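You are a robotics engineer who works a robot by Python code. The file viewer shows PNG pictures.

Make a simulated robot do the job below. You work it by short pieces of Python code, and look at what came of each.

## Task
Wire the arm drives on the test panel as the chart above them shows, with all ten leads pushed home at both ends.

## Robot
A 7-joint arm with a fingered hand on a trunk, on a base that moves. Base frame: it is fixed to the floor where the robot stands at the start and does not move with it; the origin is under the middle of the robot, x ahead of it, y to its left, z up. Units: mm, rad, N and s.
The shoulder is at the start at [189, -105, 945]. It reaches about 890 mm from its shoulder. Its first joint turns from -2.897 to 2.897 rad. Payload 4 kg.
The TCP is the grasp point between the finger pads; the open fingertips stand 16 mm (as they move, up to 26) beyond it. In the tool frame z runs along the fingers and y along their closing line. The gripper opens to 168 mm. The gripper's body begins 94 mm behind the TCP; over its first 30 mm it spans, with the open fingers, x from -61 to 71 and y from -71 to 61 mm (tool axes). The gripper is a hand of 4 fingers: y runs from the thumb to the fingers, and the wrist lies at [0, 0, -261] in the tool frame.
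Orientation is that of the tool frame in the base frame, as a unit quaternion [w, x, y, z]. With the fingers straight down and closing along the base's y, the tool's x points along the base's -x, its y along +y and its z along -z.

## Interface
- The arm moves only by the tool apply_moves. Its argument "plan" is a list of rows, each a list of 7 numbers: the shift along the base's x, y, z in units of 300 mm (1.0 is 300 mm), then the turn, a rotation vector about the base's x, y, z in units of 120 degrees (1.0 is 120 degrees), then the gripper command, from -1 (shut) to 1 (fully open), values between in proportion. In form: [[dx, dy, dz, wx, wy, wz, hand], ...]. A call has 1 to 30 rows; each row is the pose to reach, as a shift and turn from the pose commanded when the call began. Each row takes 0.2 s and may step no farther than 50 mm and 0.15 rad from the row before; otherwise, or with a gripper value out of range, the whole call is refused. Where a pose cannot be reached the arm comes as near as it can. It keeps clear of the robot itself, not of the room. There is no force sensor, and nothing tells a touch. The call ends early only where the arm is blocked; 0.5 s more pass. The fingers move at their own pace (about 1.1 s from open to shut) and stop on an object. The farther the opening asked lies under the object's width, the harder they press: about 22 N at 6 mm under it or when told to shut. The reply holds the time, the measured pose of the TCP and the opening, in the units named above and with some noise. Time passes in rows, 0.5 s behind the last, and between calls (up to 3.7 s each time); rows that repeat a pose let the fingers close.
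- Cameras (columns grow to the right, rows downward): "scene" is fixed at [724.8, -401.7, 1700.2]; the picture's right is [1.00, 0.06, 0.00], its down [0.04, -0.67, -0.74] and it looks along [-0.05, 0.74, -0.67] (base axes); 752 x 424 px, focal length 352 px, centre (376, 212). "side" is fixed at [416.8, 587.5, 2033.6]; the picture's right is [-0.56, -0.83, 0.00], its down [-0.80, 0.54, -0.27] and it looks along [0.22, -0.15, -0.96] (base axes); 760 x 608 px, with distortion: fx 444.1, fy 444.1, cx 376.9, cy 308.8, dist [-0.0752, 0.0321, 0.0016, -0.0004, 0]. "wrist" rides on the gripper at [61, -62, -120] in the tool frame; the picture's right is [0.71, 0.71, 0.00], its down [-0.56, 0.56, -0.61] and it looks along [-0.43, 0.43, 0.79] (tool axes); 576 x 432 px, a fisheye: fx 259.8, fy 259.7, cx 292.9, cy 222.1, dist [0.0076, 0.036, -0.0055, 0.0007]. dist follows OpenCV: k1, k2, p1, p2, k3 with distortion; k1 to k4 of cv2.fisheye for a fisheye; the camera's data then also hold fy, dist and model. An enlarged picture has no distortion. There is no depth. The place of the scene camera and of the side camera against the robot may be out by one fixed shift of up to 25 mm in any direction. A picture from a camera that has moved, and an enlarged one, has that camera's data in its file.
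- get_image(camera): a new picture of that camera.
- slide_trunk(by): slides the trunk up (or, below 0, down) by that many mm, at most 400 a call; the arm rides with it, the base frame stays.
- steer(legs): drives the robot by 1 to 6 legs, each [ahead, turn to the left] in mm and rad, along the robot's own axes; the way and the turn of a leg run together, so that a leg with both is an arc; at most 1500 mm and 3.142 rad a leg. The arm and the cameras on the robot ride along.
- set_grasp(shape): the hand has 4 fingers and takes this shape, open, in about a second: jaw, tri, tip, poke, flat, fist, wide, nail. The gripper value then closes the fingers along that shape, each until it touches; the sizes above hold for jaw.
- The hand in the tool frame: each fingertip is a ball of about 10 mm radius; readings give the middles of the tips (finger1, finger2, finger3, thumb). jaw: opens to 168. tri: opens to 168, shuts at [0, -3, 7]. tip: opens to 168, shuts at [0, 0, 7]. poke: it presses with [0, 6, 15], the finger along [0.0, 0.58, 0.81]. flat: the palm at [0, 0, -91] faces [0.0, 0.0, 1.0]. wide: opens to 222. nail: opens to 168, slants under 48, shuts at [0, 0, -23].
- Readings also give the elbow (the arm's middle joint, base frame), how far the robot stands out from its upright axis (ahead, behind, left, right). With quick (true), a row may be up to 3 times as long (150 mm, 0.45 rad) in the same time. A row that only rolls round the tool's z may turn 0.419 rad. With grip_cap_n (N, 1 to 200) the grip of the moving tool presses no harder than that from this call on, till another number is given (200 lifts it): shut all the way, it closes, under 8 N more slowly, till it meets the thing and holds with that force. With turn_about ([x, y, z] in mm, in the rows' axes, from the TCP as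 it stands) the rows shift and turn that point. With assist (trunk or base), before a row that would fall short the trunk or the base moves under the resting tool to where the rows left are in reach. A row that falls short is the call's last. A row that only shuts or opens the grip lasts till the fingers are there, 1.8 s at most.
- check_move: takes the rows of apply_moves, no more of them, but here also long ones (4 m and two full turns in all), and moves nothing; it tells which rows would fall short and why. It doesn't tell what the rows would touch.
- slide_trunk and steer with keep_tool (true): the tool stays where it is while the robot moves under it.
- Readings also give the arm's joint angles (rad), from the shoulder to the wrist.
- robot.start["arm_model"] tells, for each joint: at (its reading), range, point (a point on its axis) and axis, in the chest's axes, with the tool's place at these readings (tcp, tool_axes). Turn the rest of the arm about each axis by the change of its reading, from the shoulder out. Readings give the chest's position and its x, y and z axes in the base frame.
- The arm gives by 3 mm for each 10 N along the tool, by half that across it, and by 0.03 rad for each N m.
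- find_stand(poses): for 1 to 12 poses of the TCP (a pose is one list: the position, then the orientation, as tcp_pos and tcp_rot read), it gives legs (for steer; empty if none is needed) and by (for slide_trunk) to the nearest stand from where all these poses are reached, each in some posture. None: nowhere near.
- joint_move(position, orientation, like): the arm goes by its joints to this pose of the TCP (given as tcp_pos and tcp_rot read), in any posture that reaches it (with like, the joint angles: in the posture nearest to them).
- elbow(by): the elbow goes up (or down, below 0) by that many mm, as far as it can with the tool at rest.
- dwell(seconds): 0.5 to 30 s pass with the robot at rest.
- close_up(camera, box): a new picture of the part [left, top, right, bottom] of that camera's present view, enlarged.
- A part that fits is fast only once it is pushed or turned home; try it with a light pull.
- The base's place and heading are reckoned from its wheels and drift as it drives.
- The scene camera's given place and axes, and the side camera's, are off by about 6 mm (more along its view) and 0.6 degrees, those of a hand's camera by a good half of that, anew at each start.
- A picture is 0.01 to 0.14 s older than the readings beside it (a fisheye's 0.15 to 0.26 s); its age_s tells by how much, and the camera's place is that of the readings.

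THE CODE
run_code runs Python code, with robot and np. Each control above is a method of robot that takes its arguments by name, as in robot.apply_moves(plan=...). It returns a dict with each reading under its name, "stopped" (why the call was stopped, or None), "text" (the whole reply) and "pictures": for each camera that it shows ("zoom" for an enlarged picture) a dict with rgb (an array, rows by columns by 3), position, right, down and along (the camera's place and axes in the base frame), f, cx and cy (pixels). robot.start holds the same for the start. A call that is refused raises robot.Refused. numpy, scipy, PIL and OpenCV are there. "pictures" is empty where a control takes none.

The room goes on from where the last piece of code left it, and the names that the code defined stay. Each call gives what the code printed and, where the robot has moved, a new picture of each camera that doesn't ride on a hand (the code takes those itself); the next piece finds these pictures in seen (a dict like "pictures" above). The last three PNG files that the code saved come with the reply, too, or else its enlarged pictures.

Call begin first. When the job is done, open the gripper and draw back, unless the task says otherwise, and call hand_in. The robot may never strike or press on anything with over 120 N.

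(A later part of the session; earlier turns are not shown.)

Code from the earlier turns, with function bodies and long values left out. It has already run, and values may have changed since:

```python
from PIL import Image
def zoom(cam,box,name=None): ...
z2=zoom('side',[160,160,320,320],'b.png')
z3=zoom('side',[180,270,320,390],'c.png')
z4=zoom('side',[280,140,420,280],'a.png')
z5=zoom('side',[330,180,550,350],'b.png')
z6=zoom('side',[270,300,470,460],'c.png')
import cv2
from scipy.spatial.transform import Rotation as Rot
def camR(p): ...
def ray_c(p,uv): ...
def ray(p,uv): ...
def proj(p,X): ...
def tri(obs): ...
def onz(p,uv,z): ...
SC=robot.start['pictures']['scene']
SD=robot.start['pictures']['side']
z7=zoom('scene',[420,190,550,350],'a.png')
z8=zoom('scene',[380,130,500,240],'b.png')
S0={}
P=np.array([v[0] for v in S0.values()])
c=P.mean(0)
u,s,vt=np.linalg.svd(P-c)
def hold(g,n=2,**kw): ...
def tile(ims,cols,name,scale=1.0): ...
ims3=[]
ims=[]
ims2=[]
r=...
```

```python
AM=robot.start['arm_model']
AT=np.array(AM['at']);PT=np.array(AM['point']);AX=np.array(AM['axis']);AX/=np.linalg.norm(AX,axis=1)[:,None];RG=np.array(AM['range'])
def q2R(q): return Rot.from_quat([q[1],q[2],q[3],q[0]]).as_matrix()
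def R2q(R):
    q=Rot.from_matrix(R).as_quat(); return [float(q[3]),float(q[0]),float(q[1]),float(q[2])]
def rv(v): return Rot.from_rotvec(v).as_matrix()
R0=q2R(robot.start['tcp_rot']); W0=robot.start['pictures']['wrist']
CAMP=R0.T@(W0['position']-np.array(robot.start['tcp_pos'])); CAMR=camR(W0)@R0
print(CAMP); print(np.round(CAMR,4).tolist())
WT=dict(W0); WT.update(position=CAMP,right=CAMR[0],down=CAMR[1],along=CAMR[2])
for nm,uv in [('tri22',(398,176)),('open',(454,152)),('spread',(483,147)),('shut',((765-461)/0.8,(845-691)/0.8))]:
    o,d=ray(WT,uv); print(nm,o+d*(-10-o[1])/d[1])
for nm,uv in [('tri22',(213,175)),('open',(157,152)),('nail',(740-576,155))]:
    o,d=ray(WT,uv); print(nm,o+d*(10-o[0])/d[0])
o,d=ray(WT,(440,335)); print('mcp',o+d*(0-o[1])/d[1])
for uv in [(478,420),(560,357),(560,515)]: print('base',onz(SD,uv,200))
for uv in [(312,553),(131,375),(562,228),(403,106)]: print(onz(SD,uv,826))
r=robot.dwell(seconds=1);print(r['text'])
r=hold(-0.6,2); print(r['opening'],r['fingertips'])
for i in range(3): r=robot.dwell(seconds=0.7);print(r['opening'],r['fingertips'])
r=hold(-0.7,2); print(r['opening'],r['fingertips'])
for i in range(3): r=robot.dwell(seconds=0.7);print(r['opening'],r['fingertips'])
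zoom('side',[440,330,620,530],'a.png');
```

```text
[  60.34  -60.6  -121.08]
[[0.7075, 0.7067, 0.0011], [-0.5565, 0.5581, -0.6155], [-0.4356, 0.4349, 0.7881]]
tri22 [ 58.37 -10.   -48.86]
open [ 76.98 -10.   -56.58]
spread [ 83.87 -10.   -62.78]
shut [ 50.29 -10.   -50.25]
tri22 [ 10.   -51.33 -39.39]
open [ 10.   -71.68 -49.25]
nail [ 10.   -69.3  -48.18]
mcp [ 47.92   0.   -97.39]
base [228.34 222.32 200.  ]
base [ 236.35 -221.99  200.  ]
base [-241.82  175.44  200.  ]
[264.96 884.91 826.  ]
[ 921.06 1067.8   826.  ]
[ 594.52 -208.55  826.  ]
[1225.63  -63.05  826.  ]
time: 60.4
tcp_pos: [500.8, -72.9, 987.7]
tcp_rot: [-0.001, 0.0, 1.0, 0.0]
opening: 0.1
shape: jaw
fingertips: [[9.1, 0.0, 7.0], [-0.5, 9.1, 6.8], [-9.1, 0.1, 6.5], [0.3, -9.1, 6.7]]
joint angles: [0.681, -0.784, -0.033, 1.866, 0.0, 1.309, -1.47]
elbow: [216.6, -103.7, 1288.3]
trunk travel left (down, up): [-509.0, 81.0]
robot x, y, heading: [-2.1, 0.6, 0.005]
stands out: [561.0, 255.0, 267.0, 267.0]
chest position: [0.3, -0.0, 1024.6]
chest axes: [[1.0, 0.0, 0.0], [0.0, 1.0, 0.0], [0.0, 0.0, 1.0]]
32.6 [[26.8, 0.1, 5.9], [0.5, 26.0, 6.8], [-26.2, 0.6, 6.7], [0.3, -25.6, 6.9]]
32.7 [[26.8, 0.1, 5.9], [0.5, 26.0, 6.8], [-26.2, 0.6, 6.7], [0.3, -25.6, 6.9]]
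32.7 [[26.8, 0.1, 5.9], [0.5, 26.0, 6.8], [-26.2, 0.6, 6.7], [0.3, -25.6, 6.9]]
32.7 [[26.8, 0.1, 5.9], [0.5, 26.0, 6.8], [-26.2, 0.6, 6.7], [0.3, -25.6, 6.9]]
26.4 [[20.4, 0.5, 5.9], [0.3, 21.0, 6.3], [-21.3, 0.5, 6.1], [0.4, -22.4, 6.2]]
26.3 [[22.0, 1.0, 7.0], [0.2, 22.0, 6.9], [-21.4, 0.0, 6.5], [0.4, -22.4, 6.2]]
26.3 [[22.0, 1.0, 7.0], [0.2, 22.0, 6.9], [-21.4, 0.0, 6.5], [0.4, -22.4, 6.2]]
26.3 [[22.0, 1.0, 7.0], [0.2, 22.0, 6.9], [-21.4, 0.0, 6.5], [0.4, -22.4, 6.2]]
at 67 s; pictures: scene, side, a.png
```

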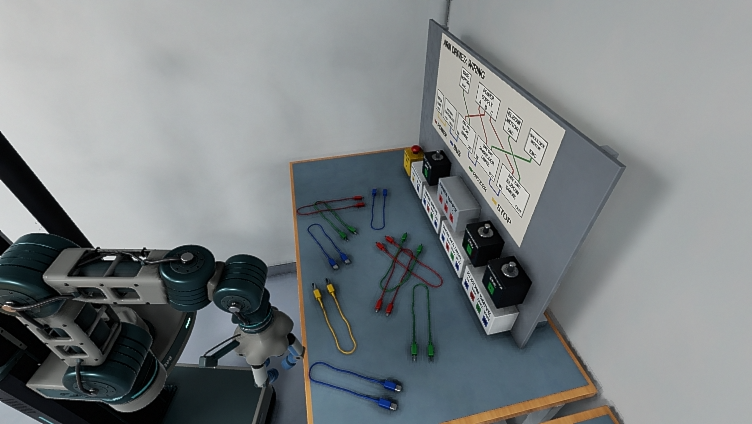

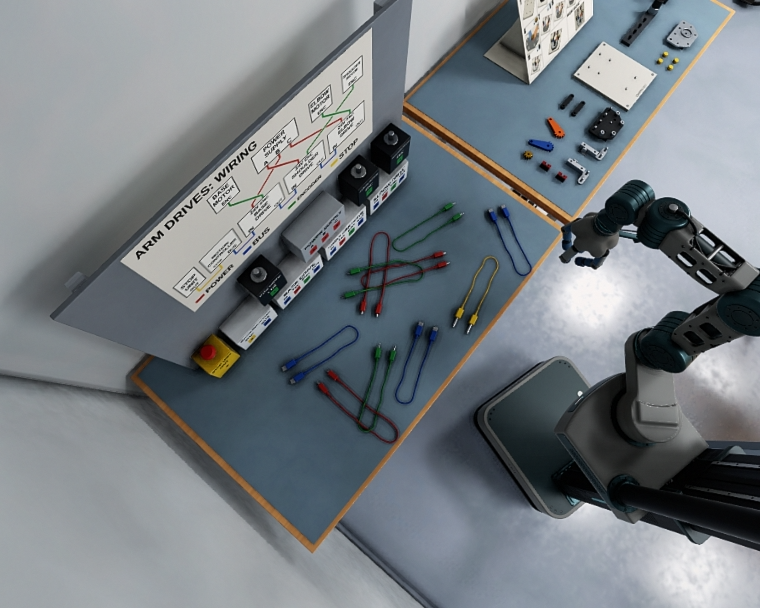

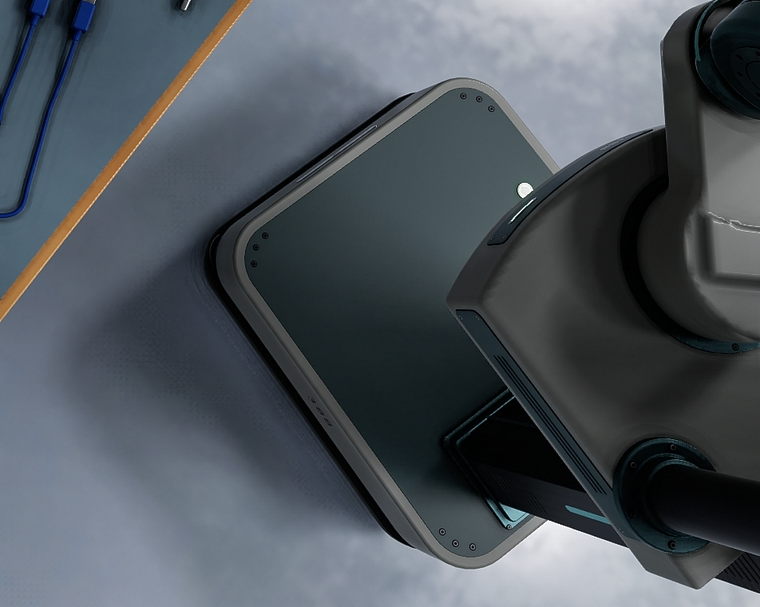

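```python
r=robot.slide_trunk(by=65); print(r['tcp_pos'],r['chest position'])
h=np.deg2rad(16.3); n=np.array([np.cos(h),np.sin(h)])
tgt=np.array([876,487])-820*n; wp=tgt-90*n; print(tgt,wp)
a1=np.arctan2(wp[1],wp[0])
r=robot.steer(legs=[[0,float(a1)],[float(np.linalg.norm(wp)),0],[0,float(h-a1)],[90,0]])
print(r['text'])
```

```text
[500.5, -71.7, 1053.6] [-0.4, -0.3, 1090.7]
[ 88.96 256.85] [  2.58 231.59]
time: 77.7
tcp_pos: [586.0, 315.1, 1055.6]
tcp_rot: [0.0, -0.131, 0.991, 0.0]
opening: 26.3
shape: jaw
fingertips: [[22.0, 1.0, 7.0], [0.2, 22.0, 6.9], [-21.4, 0.0, 6.5], [0.4, -22.4, 6.2]]
joint angles: [0.681, -0.78, -0.033, 1.864, 0.0, 1.311, -1.47]
elbow: [321.1, 214.4, 1355.1]
trunk travel left (down, up): [-574.0, 16.0]
robot x, y, heading: [84.8, 252.2, 0.262]
stands out: [571.0, 257.0, 267.0, 267.0]
chest position: [83.2, 256.5, 1090.8]
chest axes: [[0.9656, 0.2601, 0.0011], [-0.2601, 0.9656, 0.0], [-0.001, -0.0002, 1.0]]
at 78 s; pictures: scene, side
```

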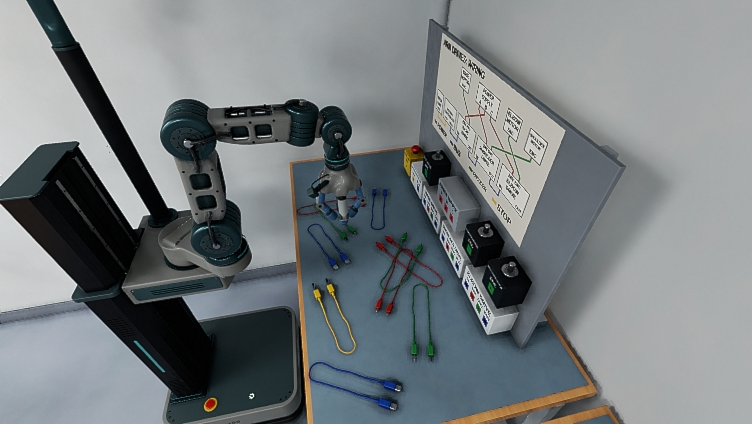

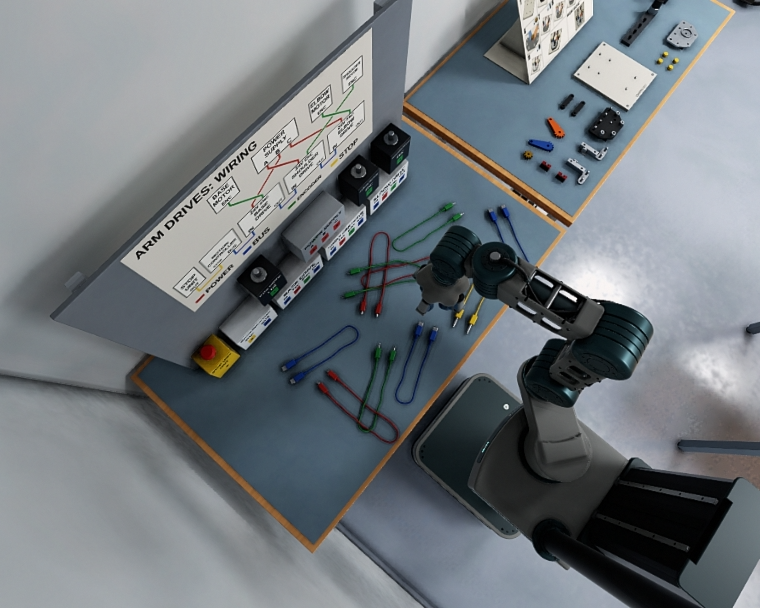

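```python
HD=np.deg2rad(16.0)
UP=np.array([0,0,1.])
def dirs(psi): return np.array([np.cos(psi),np.sin(psi),0]),np.array([-np.sin(psi),np.cos(psi),0])
def HR(psi,th,cam='top'):
    a,l=dirs(psi); th=np.deg2rad(th)
    z=np.sin(th)*a-np.cos(th)*UP; e=np.cos(th)*a+np.sin(th)*UP
    if isinstance(cam,str): c={'top':e,'left':l,'right':-l,'rear':-e}[cam]
    else: c=np.cos(np.deg2rad(cam))*e+np.sin(np.deg2rad(cam))*l
    d=np.cross(z,c); return np.array([(c+d)/2**.5,(d-c)/2**.5,z]).T
class St: pass
S=St(); S.g=-0.7
def upd(r):
    S.r=r; S.p=np.array(r['tcp_pos'],float); S.R=q2R(r['tcp_rot']); S.q=np.array(r['joint angles']); return r
def sync():
    r=upd(robot.dwell(seconds=0.5)); S.cp=S.p.copy(); S.cR=S.R.copy()
sync()
def gv(w): return float(np.clip(w/168.*2-1,-1,1))
def rows_to(p,R,g=None,step=35,rstep=0.11,p0=None,R0=None,nmin=1):
    p0=S.cp if p0 is None else p0; R0=S.cR if R0 is None else R0
    w=Rot.from_matrix(R@R0.T).as_rotvec(); d=np.array(p)-p0
    n=int(max(nmin,np.ceil(np.linalg.norm(d)/step),np.ceil(np.linalg.norm(w)/rstep)))
    return [(p0+d*k/n,rv(w*k/n)@R0,S.g if g is None else g) for k in range(1,n+1)]
def enc(rows):
    return [[float(x) for x in np.r_[(p-S.cp)/300,Rot.from_matrix(R@S.cR.T).as_rotvec()/np.deg2rad(120),g]] for p,R,g in rows]
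def run(rows,**kw):
    while rows:
        k=min(len(rows),30)
        while k>1 and Rot.from_matrix(rows[k-1][1]@S.cR.T).magnitude()>2.0: k-=1
        ch,rows=rows[:k],rows[k:]
        r=upd(robot.apply_moves(plan=enc(ch),**kw))
        S.cp,S.cR,S.g=ch[-1][0].copy(),ch[-1][1].copy(),ch[-1][2]
        if r['stopped']:
            print('STOPPED',r['text']); S.cp=S.p.copy(); S.cR=S.R.copy(); raise RuntimeError('stopped')
    return r
def move(p=None,R=None,g=None,step=35,rstep=0.11,nmin=1,**kw):
    return run(rows_to(S.cp if p is None else np.array(p,float),S.cR if R is None else R,g,step,rstep,nmin=nmin),**kw)
def err(): return S.p-S.cp, np.rad2deg(Rot.from_matrix(S.R@S.cR.T).as_rotvec())
def grip(w,n=2,**kw): return run([(S.cp,S.cR,gv(w))]*n,**kw)
def chk(p,R):
    r=robot.check_move(plan=enc(rows_to(np.array(p,float),R,step=150,rstep=0.4))); return r['text']
def wimg(name=None):
    p=robot.get_image(camera='wrist')['pictures']['wrist']
    if name: Image.fromarray(p['rgb']).save(name)
    return p
A_,L_=dirs(HD)
p=S0['s_in'][0]-110*A_+UP*60
for cam in['top','left','right','rear']: print(cam,chk(p,HR(HD,50,cam)))
```

```text
top would fall short: row 6, 7 (row 6: joint 7 at its end (1 is at the shoulder); short by 36.0 mm and 0.349 rad; another posture of the arm reaches the last pose; with assist the robot looks for a place from which the rows are in reach)
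fingertips at the last pose, as now bent (base frame): [[811.0, 372.0, 932.0], [791.0, 366.0, 909.0], [783.0, 396.0, 909.0], [801.0, 401.0, 933.0]]
left every row is in reach
fingertips at the last pose, as now bent (base frame): [[802.0, 402.0, 932.0], [811.0, 372.0, 932.0], [791.0, 366.0, 909.0], [782.0, 396.0, 909.0]]
right every row is in reach
fingertips at the last pose, as now bent (base frame): [[791.0, 366.0, 909.0], [783.0, 396.0, 909.0], [802.0, 402.0, 932.0], [810.0, 371.0, 933.0]]
rear every row is in reach
fingertips at the last pose, as now bent (base frame): [[783.0, 396.0, 909.0], [802.0, 402.0, 932.0], [811.0, 372.0, 932.0], [791.0, 366.0, 909.0]]
at 78 s; pictures: scene, side
```

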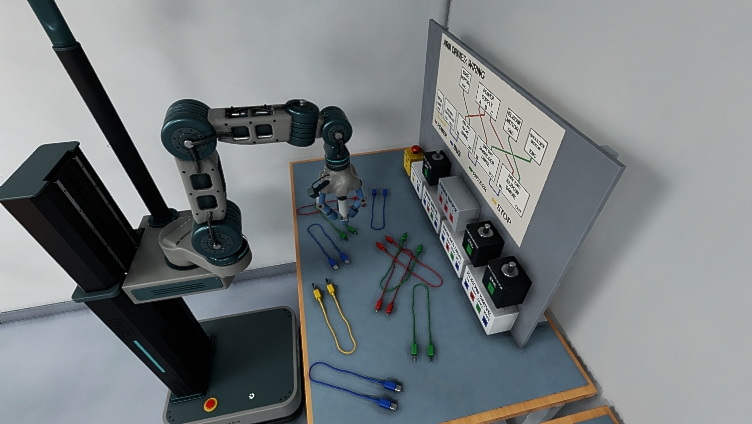

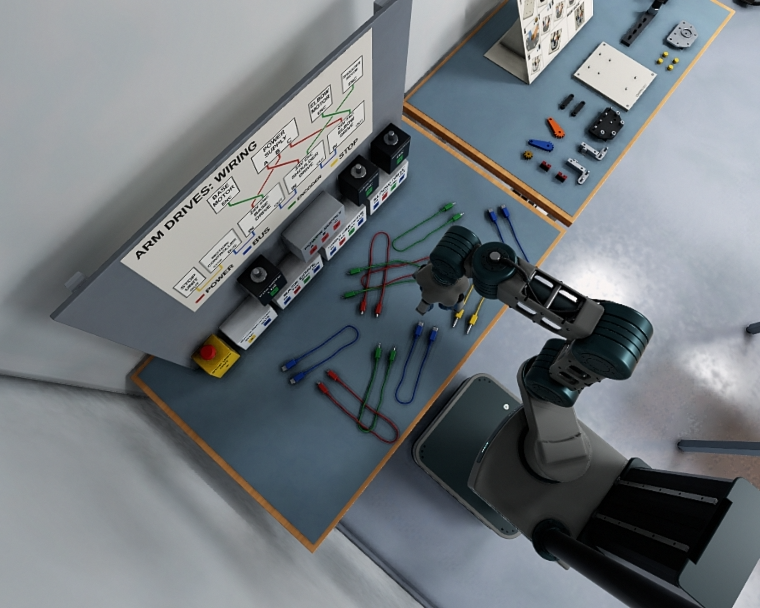

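```python
p=S0['s_in'][0]-110*A_+UP*70
move(p,HR(HD,40,'rear'),g=gv(130)); print(S.r['text'],err())
w=wimg('a.png')
def zat(cam,P,X,half,name=None):
    uv=proj(P,X); H,W=P['rgb'].shape[:2]; hw=half; hh=half*H/W
    x=np.clip(uv[0],hw,W-hw); y=np.clip(uv[1],hh,H-hh)
    return zoom(cam,[round(x-hw),round(y-hh),round(x+hw),round(y+hh)],name)
z=zat('wrist',w,S0['s_in'][0],48,'b.png'); print({k:v for k,v in z.items() if k!='rgb'},z['rgb'].shape)
z=zat('wrist',w,S0['s_24'][0],96,'c.png')
```

```text
time: 80.7
tcp_pos: [789.8, 381.1, 935.4]
tcp_rot: [0.293, 0.236, 0.91, 0.176]
opening: 129.0
shape: jaw
fingertips: [[74.0, -0.3, 5.6], [0.8, 74.1, 5.4], [-74.2, 0.0, 5.6], [-0.4, -73.8, 7.0]]
joint angles: [0.579, -0.66, 0.368, 2.03, 0.038, 0.047, -0.735]
elbow: [423.2, 261.3, 1322.8]
joints allow a turn about the tool's z of: [3.84, -2.269]
trunk travel left (down, up): [-574.0, 16.0]
robot x, y, heading: [84.7, 252.2, 0.262]
stands out: [776.0, 257.0, 267.0, 267.0]
chest position: [85.7, 256.3, 1090.0]
chest axes: [[0.9656, 0.26, 0.0], [-0.26, 0.9656, 0.0], [0.0, 0.0, 1.0]] (array([-1.81, -0.82,  0.95]), array([0.32, 0.13, 0.05]))
{'position': array([653.3, 342.1, 971.3]), 'right': array([-0.28,  0.96,  0.  ]), 'down': array([0.2 , 0.05, 0.98]), 'along': array([ 0.94,  0.27, -0.21]), 'f': 1487.4, 'cx': 293.2, 'cy': 580.8, 'age_s': 0.227} (576, 576, 3)
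at 81 s; pictures: scene, side, a.png, b.png, c.png
```

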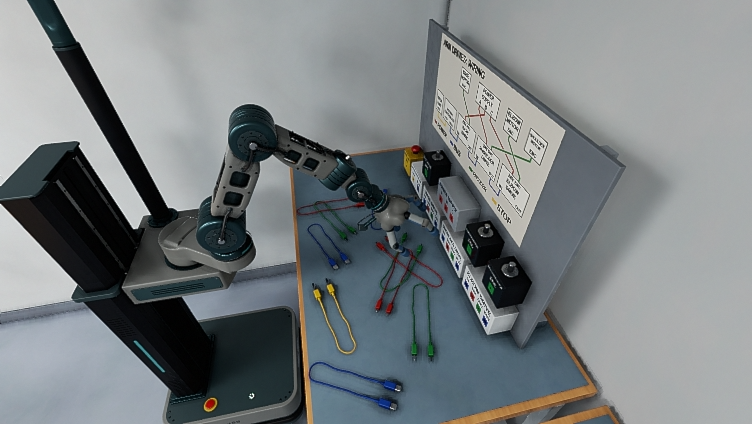

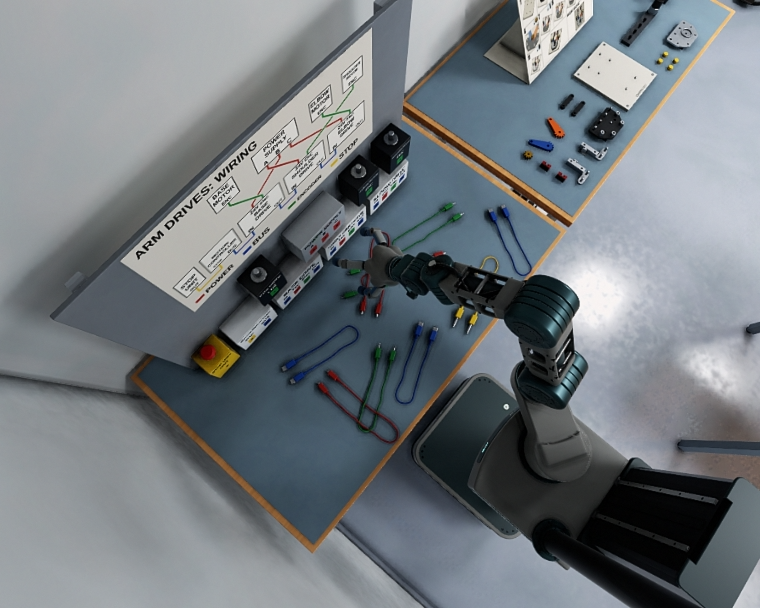

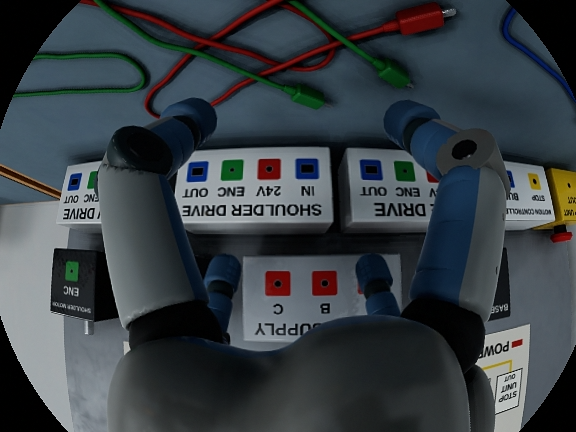

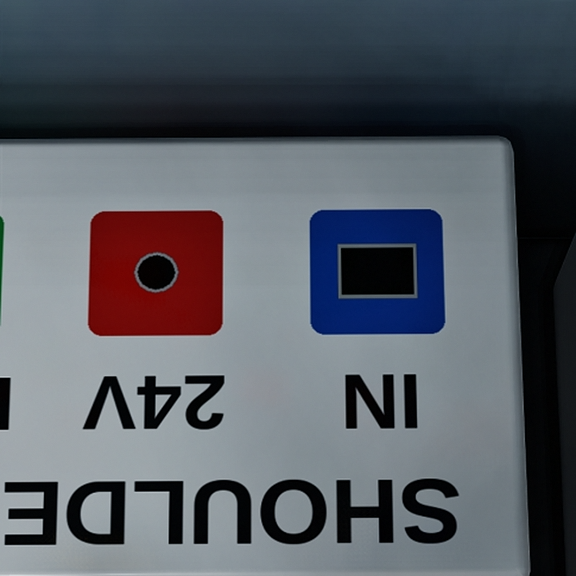

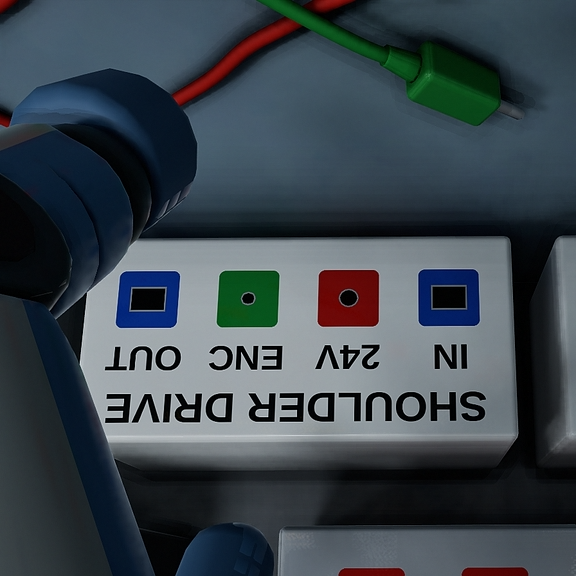

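```python
CP0=CAMP.copy(); CR0=CAMR.copy()
# better nominal mount from a precise reading
def toolpose(P):
    R=camR(P).T@CR0; return np.array(P['position'])-R@CP0,R
def projN(P,X):
    c=(X-np.array(P['position']))@camR(P).T; fx=P['f']; fy=P.get('fy',fx) or fx; m=P.get('model')
    if m=='fisheye':
        r=np.maximum(np.hypot(c[...,0],c[...,1]),1e-9); th=np.arctan2(r,c[...,2]); k=P['dist']; rd=th*(1+k[0]*th**2+k[1]*th**4+k[2]*th**6+k[3]*th**8)
        return np.stack([P['cx']+fx*rd*c[...,0]/r,P['cy']+fy*rd*c[...,1]/r],-1)
    x,y=c[...,0]/c[...,2],c[...,1]/c[...,2]
    if m=='radial':
        k1,k2,p1,p2,k3=P['dist']; r2=x*x+y*y; g=1+k1*r2+k2*r2**2+k3*r2**3
        x,y=x*g+2*p1*x*y+p2*(r2+2*x*x), y*g+p1*(r2+2*y*y)+2*p2*x*y
    return np.stack([P['cx']+fx*x,P['cy']+fy*y],-1)
def rect(P,o,ex,ey,hw,hh,res):
    xs=(np.arange(int(2*hw/res))+0.5)*res-hw; ys=(np.arange(int(2*hh/res))+0.5)*res-hh
    X=o+xs[None,:,None]*ex+ys[:,None,None]*ey
    uv=projN(P,X).astype(np.float32)-0.5
    return cv2.remap(P['rgb'],uv[...,0],uv[...,1],cv2.INTER_LINEAR)
def zsq(cam,P,X,half,name=None):
    uv=proj(P,X); H,W=P['rgb'].shape[:2]
    x=np.clip(uv[0],half,W-half); y=np.clip(uv[1],half,H-half)
    return zoom(cam,[round(x-half),round(y-half),round(x+half),round(y+half)],name)
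SK={k:v[0].copy() for k,v in S0.items()}
ZT=826.
def hand_spheres(w):
    r=w/2+10; out=[]
    kn=np.array([np.interp(r,[9,21,94],[48,54,76]),np.interp(r,[9,21,94],[-42,-42,-50])])
    for d in [(1,0),(0,1),(-1,0),(0,-1)]:
        pts=[(r,7),((r+kn[0])/2,(7+kn[1])/2),tuple(kn),((kn[0]+45)/2,-72),(45,-100),(45,-125)]
        for (rr,z),rad in zip(pts,[10,10,13,13,20,20]): out.append([rr*d[0],rr*d[1],z,rad])
    out+= [[66,-66,-128,20],[0,0,-150,50],[0,0,-200,45],[0,0,-261,60]]
    return np.array(out)
def clear(p,R,w):
    s=hand_spheres(w); X=p+s[:,:3]@R.T
    return (X[:,2]-s[:,3]-ZT).min(), ((SK['s_in']-X)@A_-s[:,3]).min()
VIEWS=[]
def snap(keys=None):
    robot.dwell(seconds=0.5); w=wimg(); out=[]
    for k in (keys or SK):
        X=SK[k]; c=camR(w)@(X-w['position']); d=np.linalg.norm(c)
        if c[2]/d<0.72 or d>330: continue
        uv=proj(w,X)
        if uv[1]>330 or uv[1]<30: continue
        z=zsq('wrist',w,X,48); out.append((k,z))
    VIEWS.append((w,out)); return w,out
plan=[('s_in',40,'rear',110,70,0),('e_24',40,'rear',110,70,0),('e_24',55,'right',100,80,0),('s_24',55,'right',100,80,0),('b_24',55,'right',100,80,0),('mc_stop',55,'right',100,80,0),('mc_stop',40,'rear',110,70,0),('b_24',40,'rear',110,70,0)]
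for k,th,cam,d,u,dps in plan:
    p=SK[k]-d*A_+UP*u; R=HR(HD+np.deg2rad(dps),th,cam); print(k,cam,clear(p,R,130),chk(p,R).split('\n')[0])
for k,th,cam,d,u,dps in plan:
    p=SK[k]-d*A_+UP*u; R=HR(HD+np.deg2rad(dps),th,cam)
    move(p,R); w,out=snap(); print(k,cam,err(),[o[0] for o in out],S.q)
tile([v[0]['rgb'] for v in VIEWS],4,'a.png',0.7)
```

```text
s_in rear (np.float64(59.00048715966625), np.float64(54.874845200716564)) every row is in reach
e_24 rear (np.float64(59.32684747437361), np.float64(54.96219952787885)) every row is in reach
e_24 right (np.float64(61.320986946684684), np.float64(53.93480594169133)) every row is in reach
s_24 right (np.float64(61.580665220838455), np.float64(53.54575201391274)) every row is in reach
b_24 right (np.float64(58.89035208483051), np.float64(53.7686580998522)) every row is in reach
mc_stop right (np.float64(61.479307406975295), np.float64(54.60470935810358)) every row is in reach
mc_stop rear (np.float64(59.48516793466422), np.float64(55.63210294429096)) every row is in reach
b_24 rear (np.float64(56.896212612519435), np.float64(54.79605168603972)) every row is in reach
s_in rear (array([-1.61, -0.92,  0.75]), array([ 0.28, -0.02,  0.1 ])) ['b_24', 'b_enc', 'b_out', 's_in', 's_24', 's_enc', 's_out', 'bm', 'A', 'B', 'C', 'em'] [ 0.58 -0.66  0.37  2.03  0.04  0.04 -0.74]
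e_24 rear (array([-0.89,  0.14,  1.62]), array([0.14, 0.12, 0.22])) ['s_enc', 's_out', 'e_in', 'e_24', 'e_enc', 'e_out', 'C', 'em', 'sm'] [ 0.87 -0.39  0.6   1.66 -0.32  0.24 -1.1 ]
e_24 right (array([ 0.89, -0.42,  0.02]), array([-0.13, -0.01,  0.15])) ['s_out', 'e_in', 'e_24', 'e_enc', 'e_out', 'em', 'sm'] [ 1.09 -0.64  0.65  1.74 -0.38 -0.15 -2.69]
s_24 right (array([ 0.38,  1.23, -0.74]), array([-0.12, -0.08, -0.07])) ['b_out', 's_in', 's_24', 's_enc', 's_out', 'A', 'B', 'C'] [ 0.85 -0.92  0.47  2.06  0.05 -0.35 -2.31]
b_24 right (array([-0.45,  1.36,  0.55]), array([-0.03, -0.03, -0.02])) ['mc_bus', 'b_in', 'b_24', 'b_enc', 'b_out', 'bm'] [ 0.43 -1.02  0.48  2.08  0.47 -0.27 -1.87]
mc_stop right (array([ 0.65,  1.82, -0.44]), array([-0.03, -0.03, -0.02])) ['stop', 'mc_stop', 'mc_bus'] [ 0.09 -1.    0.66  1.76  0.69 -0.01 -1.73]
mc_stop rear (array([ 1.26, -0.32,  0.56]), array([ 0.06, -0.11, -0.48])) ['stop', 'mc_stop', 'mc_bus', 'b_in', 'b_24', 'bm'] [ 0.12 -0.94  0.64  1.6   0.52  0.33 -0.29]
b_24 rear (array([0.16, 0.32, 2.45]), array([-0.01, -0.28, -0.02])) ['mc_stop', 'mc_bus', 'b_in', 'b_24', 'b_enc', 'b_out', 's_in', 'bm', 'A', 'B', 'C'] [ 0.45 -0.95  0.45  1.92  0.31  0.13 -0.44]
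at 100 s; pictures: scene, side, a.png
```

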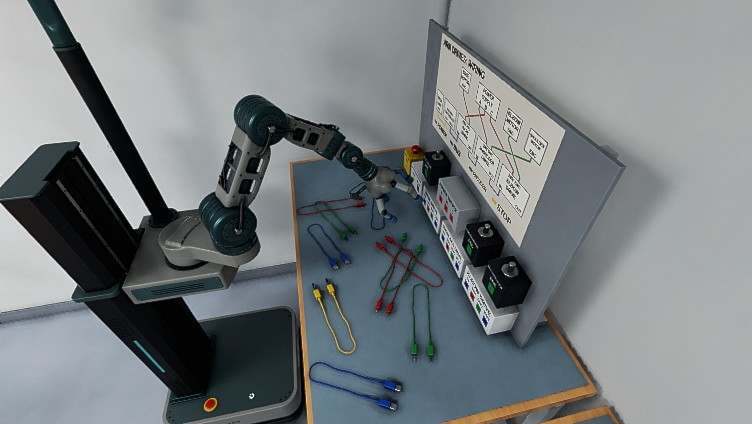

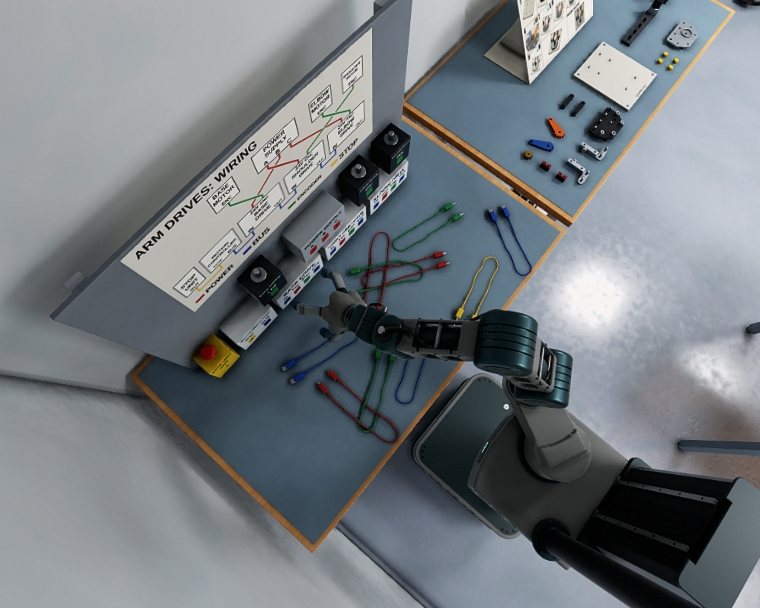

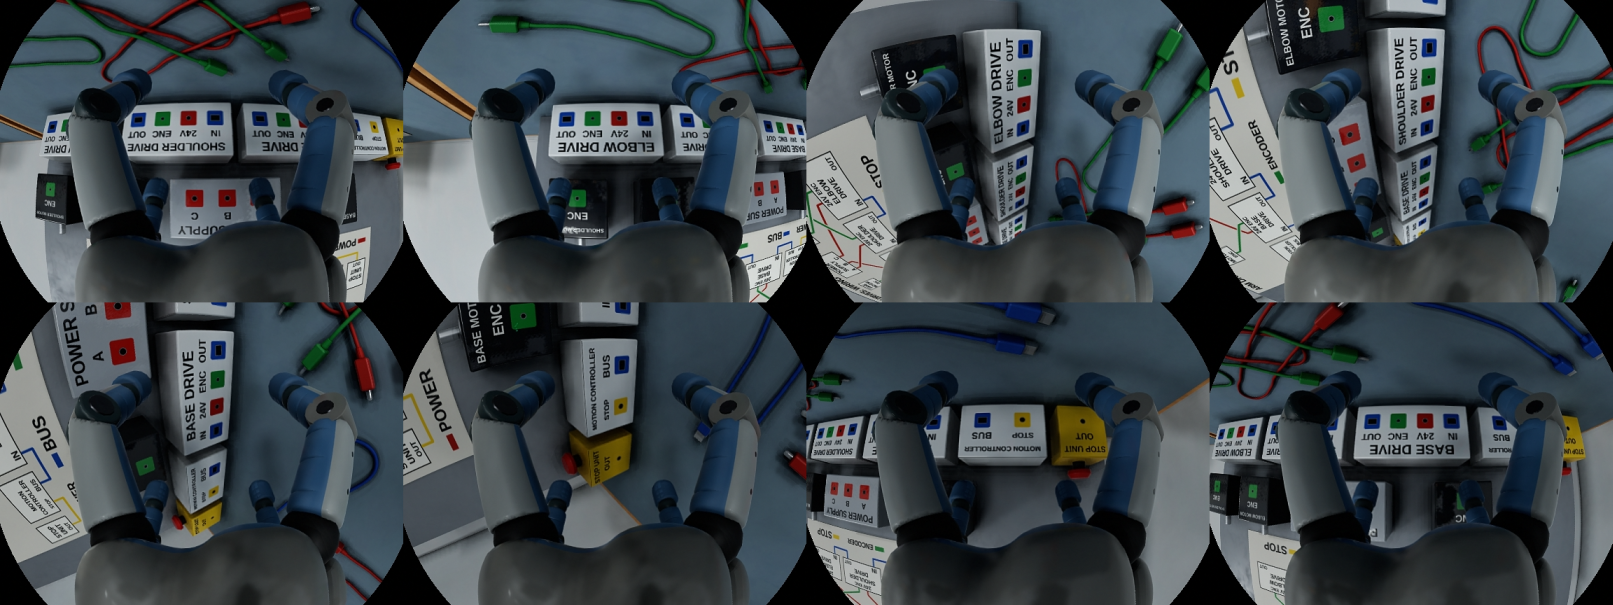

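```python
plan=[('mc_stop',55,'left',100,80,0),('b_24',55,'left',100,80,0),('s_24',55,'left',100,80,0),('e_24',55,'left',100,80,0),
('sm',65,'left',90,30,0),('em',65,'left',90,30,0),('B',65,'left',90,30,0),('bm',65,'left',90,30,0),
('bm',70,45,90,30,0),('B',70,45,90,30,0),('s_24',60,45,100,70,0),('em',70,45,90,30,0),
('em',50,'rear',100,20,0),('B',50,'rear',100,20,0),('bm',50,'rear',100,20,0),('bm',65,'right',90,30,0),('B',65,'right',90,30,0),('em',65,'right',90,30,0)]
for k,th,cam,d,u,dps in plan:
    p=SK[k]-d*A_+UP*u; R=HR(HD+np.deg2rad(dps),th,cam); t=chk(p,R).split('\n')[0]
    if 'every row' not in t or min(clear(p,R,130))<35: print('skip',k,cam,t,clear(p,R,130)); continue
    move(p,R); w,out=snap(); print(k,cam,err(),len(out),S.q,S.r['chest position'])
tile([v[0]['rgb'] for v in VIEWS[8:]],5,'a.png',0.55)
```

```text
mc_stop left (array([ 0.05, -0.08, -0.84]), array([-0.  , -0.06, -0.3 ])) 4 [ 0.13 -1.04  0.68  1.74  0.7   0.    1.41] [85.0, 256.7, 1090.5]
b_24 left (array([-0.45, -0.54,  0.15]), array([-0.18,  0.08,  0.14])) 7 [ 0.47 -1.06  0.5   2.06  0.48 -0.26  1.27] [84.9, 256.9, 1090.5]
s_24 left (array([-0.72, -1.07, -0.04]), array([-0.22,  0.02,  0.  ])) 7 [ 0.84 -0.91  0.46  2.07  0.04 -0.35  0.82] [85.0, 257.1, 1090.5]
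e_24 left (array([-0.51,  0.58, -0.38]), array([-0.08, -0.02,  0.06])) 6 [ 1.11 -0.68  0.66  1.73 -0.37 -0.14  0.45] [85.1, 255.5, 1089.9]
sm left (array([-1.34, -2.45,  1.22]), array([-0.34,  0.16,  0.03])) 4 [ 1.18 -0.59  0.67  1.58 -0.54 -0.14  0.41] [85.1, 255.6, 1089.9]
em left (array([-2.18, -0.56, -0.05]), array([-0.12, -0.04, -0.11])) 6 [ 1.09 -0.83  0.47  1.92 -0.27 -0.36  0.56] [84.2, 255.8, 1087.9]
B left (array([-0.94,  0.5 ,  0.14]), array([-0.12, -0.04, -0.11])) 7 [ 0.72 -0.95  0.32  2.17  0.23 -0.47  0.98] [84.2, 256.0, 1087.9]
bm left (array([1.9 , 0.28, 0.84]), array([-0.26, -0.  , -0.19])) 5 [ 0.31 -1.05  0.41  2.06  0.68 -0.27  1.36] [84.2, 256.1, 1087.9]
bm 45 (array([-1.8 ,  1.08, -0.36]), array([-0.13,  0.13,  0.2 ])) 5 [ 0.3  -1.07  0.46  2.11  0.78 -0.4   2.25] [84.2, 256.1, 1087.9]
B 45 (array([-0.94, -0.3 ,  3.14]), array([-0.11, -0.03,  0.2 ])) 9 [ 0.72 -0.98  0.36  2.21  0.27 -0.62  1.81] [84.5, 256.3, 1090.2]
skip s_24 45 every row is in reach (np.float64(30.585892391930656), np.float64(46.1361225728926))
em 45 (array([-2.08,  2.34,  0.55]), array([-0.13,  0.06,  0.21])) 7 [ 1.13 -0.86  0.52  1.94 -0.31 -0.5   1.31] [84.5, 256.3, 1090.0]
em rear (array([-1.17, -0.51,  0.75]), array([ 0.1 , -0.02,  0.17])) 11 [ 1.23 -1.02  0.51  1.66 -0.17  0.11 -0.91] [84.5, 255.9, 1090.4]
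B rear (array([-0.63, -0.65, -0.06]), array([0.07, 0.13, 0.06])) 12 [ 1.01 -1.28  0.41  1.81  0.19  0.06 -0.63] [84.2, 255.7, 1089.1]
bm rear (array([ 0.51, -1.06, -0.16]), array([0.07, 0.13, 0.06])) 9 [ 0.69 -1.41  0.53  1.65  0.53  0.2  -0.4 ] [84.5, 257.1, 1089.8]
bm right (array([-0.1 ,  0.68,  1.54]), array([ 0.15, -0.04, -0.06])) 4 [ 0.66 -1.46  0.58  1.8   0.71 -0.17 -1.81] [84.7, 255.4, 1094.1]
B right (array([-0.24,  2.  ,  2.64]), array([ 0.15, -0.04, -0.06])) 6 [ 0.99 -1.29  0.43  1.99  0.28 -0.38 -2.12] [84.8, 257.5, 1089.5]
em right (array([-1.28,  0.44,  0.45]), array([ 0.09,  0.04, -0.27])) 6 [ 1.23 -1.01  0.53  1.82 -0.23 -0.32 -2.53] [84.9, 257.2, 1089.5]
at 143 s; pictures: scene, side, a.png
```

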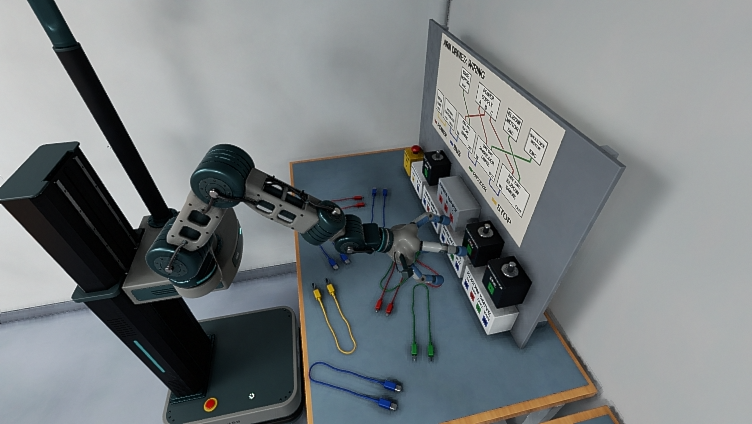

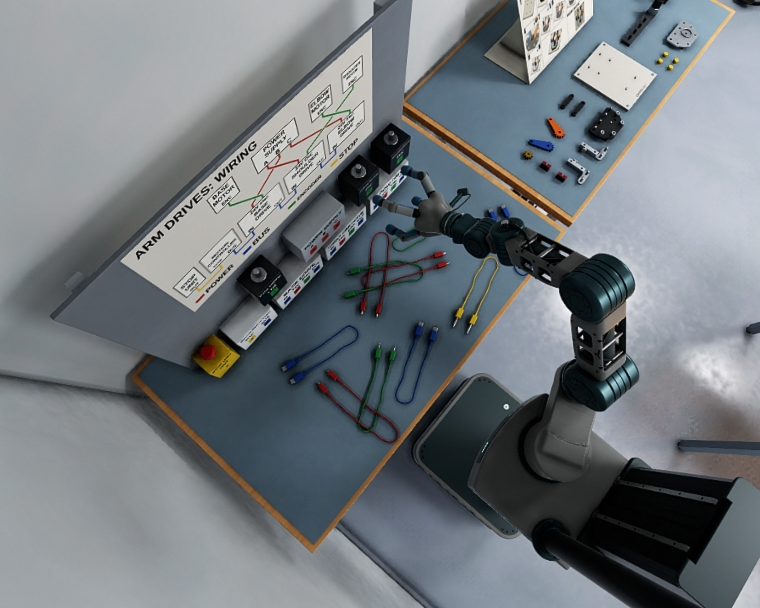

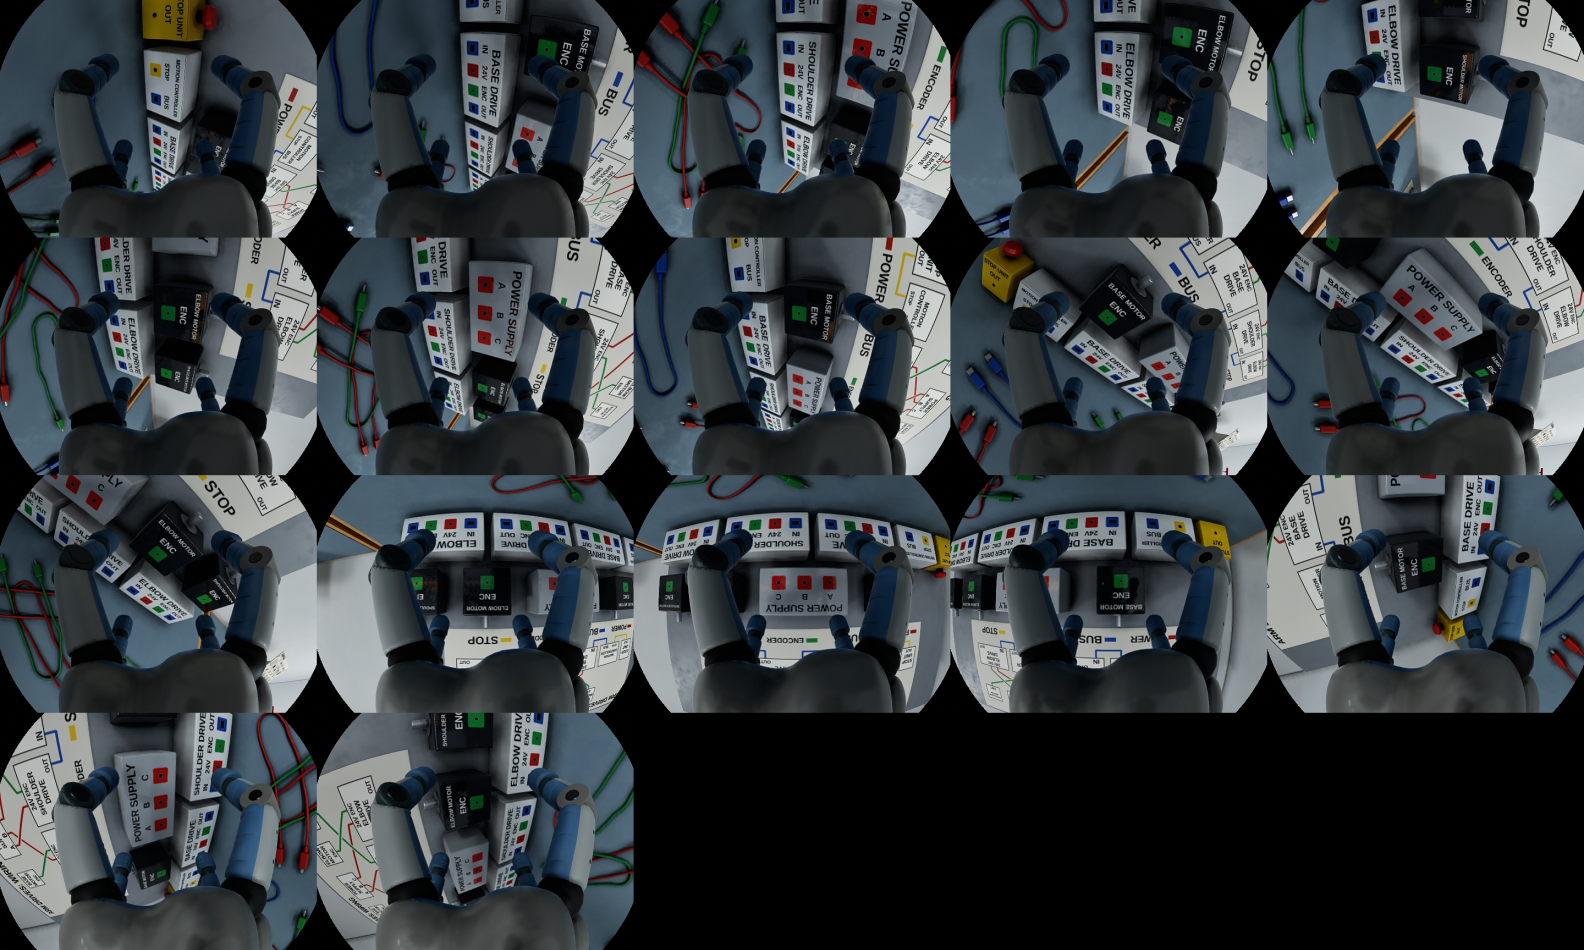

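```python
COL={'stop':'y','mc_stop':'y','mc_bus':'b','bm':'g','em':'g','sm':'g','A':'r','B':'r','C':'r'}
for d in 'bse':
    COL[d+'_in']='b';COL[d+'_out']='b';COL[d+'_24']='r';COL[d+'_enc']='g'
def cmask(im,c):
    f=im.astype(np.float32)+4; r,g,b=f[...,0],f[...,1],f[...,2]
    if c=='r': return (r>1.9*g)&(r>1.7*b)&(r>35)
    if c=='g': return (g>1.7*r)&(g>1.25*b)&(g>28)
    if c=='b': return (b>1.9*g)&(b>2.8*r)&(b>35)
    if c=='y': return (r>2.2*b)&(g>1.9*b)&(r>50)&(g>0.55*r)
from scipy import ndimage as ndi
def det_patch(z,k,X=None,hw=34,tol=0.16):
    X=SK[k] if X is None else X; res=0.15
    im=rect(z,X,-L_,-UP,hw,hw,res); m=cmask(im,COL[k])
    m=ndi.binary_opening(m,iterations=1)
    if k=='stop':
        mm=ndi.binary_fill_holes(m)&~m; lab,n=ndi.label(mm); best=None
        for i in range(1,n+1):
            s=lab==i; ar=s.sum()*res*res; ys,xs=np.nonzero(s); ww=(np.ptp(xs)+1)*res; hh=(np.ptp(ys)+1)*res
            if 45<ar<85 and abs(ww-hh)<1.5 and ar/(ww*hh)>0.7 and im[s].mean()<60: best=(xs.mean(),ys.mean(),ar)
    else:
        lab,n=ndi.label(ndi.binary_fill_holes(m)); best=None;bd=1e9
        for i in range(1,n+1):
            s=lab==i; ar=s.sum()*res*res
            if not 576*(1-tol)<ar<576*(1+tol): continue
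            ys,xs=np.nonzero(s); ww=(np.ptp(xs)+1)*res; hh=(np.ptp(ys)+1)*res
            if ar/(ww*hh)<0.88 or abs(ww-hh)>2.5: continue
            dd=np.hypot(xs.mean()*res-hw,ys.mean()*res-hw)
            if dd<bd: bd=dd;best=(xs.mean(),ys.mean(),ar)
    if best is None: return None,im
    Y=X+((best[0]+.5)*res-hw)*-L_+((best[1]+.5)*res-hw)*-UP
    return (projN(z,Y),Y,best[2]),im
OBS=[];ims=[]
for vi,(w,out) in enumerate(VIEWS):
    for k,z in out:
        d,im=det_patch(z,k)
        if d: OBS.append((vi,k,z,d[0],d[1],d[2]))
        if vi<3: ims.append(cv2.resize(im,(150,150)))
print(len(OBS)); tile(ims,10,'a.png')
for k in SK:
    o=[(b[2],b[3]) for b in OBS if b[1]==k]
    if len(o)>1:
        X,e=tri(o); print(k,X,X-SK[k],e)
    else: print(k,len(o))
```

```text
131
stop [769.03 830.39 862.67] [-10.09   8.6   -0.87] [5.13, 2.28, 4.99]
mc_stop [795.62 740.79 863.02] [-9.95 11.25 -1.92] [5.42, 2.19, 4.67, 0.61]
mc_bus [813.7  683.35 861.57] [-8.51 11.73 -5.09] [3.76, 4.71, 3.16, 1.76, 5.06, 3.88, 2.04, 3.68]
b_in [835.1  605.04 864.1 ] [-10.07  10.16   1.68] [4.89, 2.5, 3.06, 5.42, 3.65]
b_24 [846.97 568.42 863.02] [-9.01 11.62  0.67] [4.84, 1.6, 3.57, 2.77, 1.07, 2.6]
b_enc [860.16 530.48 861.57] [-7.12 13.14 -2.04] [1.46, 4.74, 2.02, 3.8, 4.78, 1.57, 2.4]
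b_out [870.5  491.58 860.57] [-7.99 12.59 -4.  ] [1.44, 4.38, 3.42, 2.96, 4.94, 5.7, 1.99, 2.72, 5.02]
s_in [891.58 423.   860.83] [-5.77 10.77 -3.62] [3.83, 5.16, 4.25, 3.79, 3.55, 3.62]
s_24 [899.68 384.9  863.54] [-8.97 10.97 -1.5 ] [3.62, 5.59, 3.82, 4.02, 3.93, 2.89, 2.91]
s_enc [912.87 347.26 860.64] [-6.38 12.39 -4.46] [2.88, 4.41, 5.32, 4.94, 3.24, 2.36, 6.19]
s_out [922.52 307.92 861.38] [-8.01 12.25 -3.  ] [4.1, 2.76, 4.23, 3.87, 5.24, 5.23, 4.61, 3.52, 5.6]
e_in [940.56 240.49 864.64] [-9.74 11.31  1.22] [3.45, 5.93, 3.39, 4.52, 3.22, 3.95]
e_24 [952.89 202.64 862.88] [-8.04 12.47 -1.9 ] [3.54, 5.13, 3.97, 4.59, 4.04, 3.67, 6.01]
e_enc [963.92 166.47 861.86] [-7.86 14.96 -3.58] [1.64, 4.82, 5.07, 2.08]
e_out [974.59 128.19 862.2 ] [-8.5  15.39 -2.35] [1.77, 4.79, 4.9, 1.46]
bm [830.94 619.31 980.07] [-7.97 10.78 -4.19] [4.12, 3.2, 2.82, 5.39, 3.36, 4.11]
A [872.98 480.01 980.9 ] [-6.84 11.01 -0.88] [3.04, 2.82, 1.82, 2.71, 3.22, 3.7, 7.43]
B [884.18 437.25 979.35] [-8.17 11.54 -2.6 ] [3.01, 4.81, 3.93, 4.66, 4.39, 2.85, 5.52]
C [897.51 394.7  977.64] [-7.39 12.42 -4.95] [2.88, 3.27, 6.0, 5.27, 3.24, 4.37, 4.7]
em [933.   268.76 979.85] [-8.19 11.38 -2.5 ] [5.25, 3.11, 3.96, 2.98, 2.91, 4.2, 6.01]
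sm [968.45 146.46 982.64] [-7.71 14.21 -0.74] [4.79, 0.76, 2.97, 1.48, 1.76]
at 143 s; pictures: a.png
```

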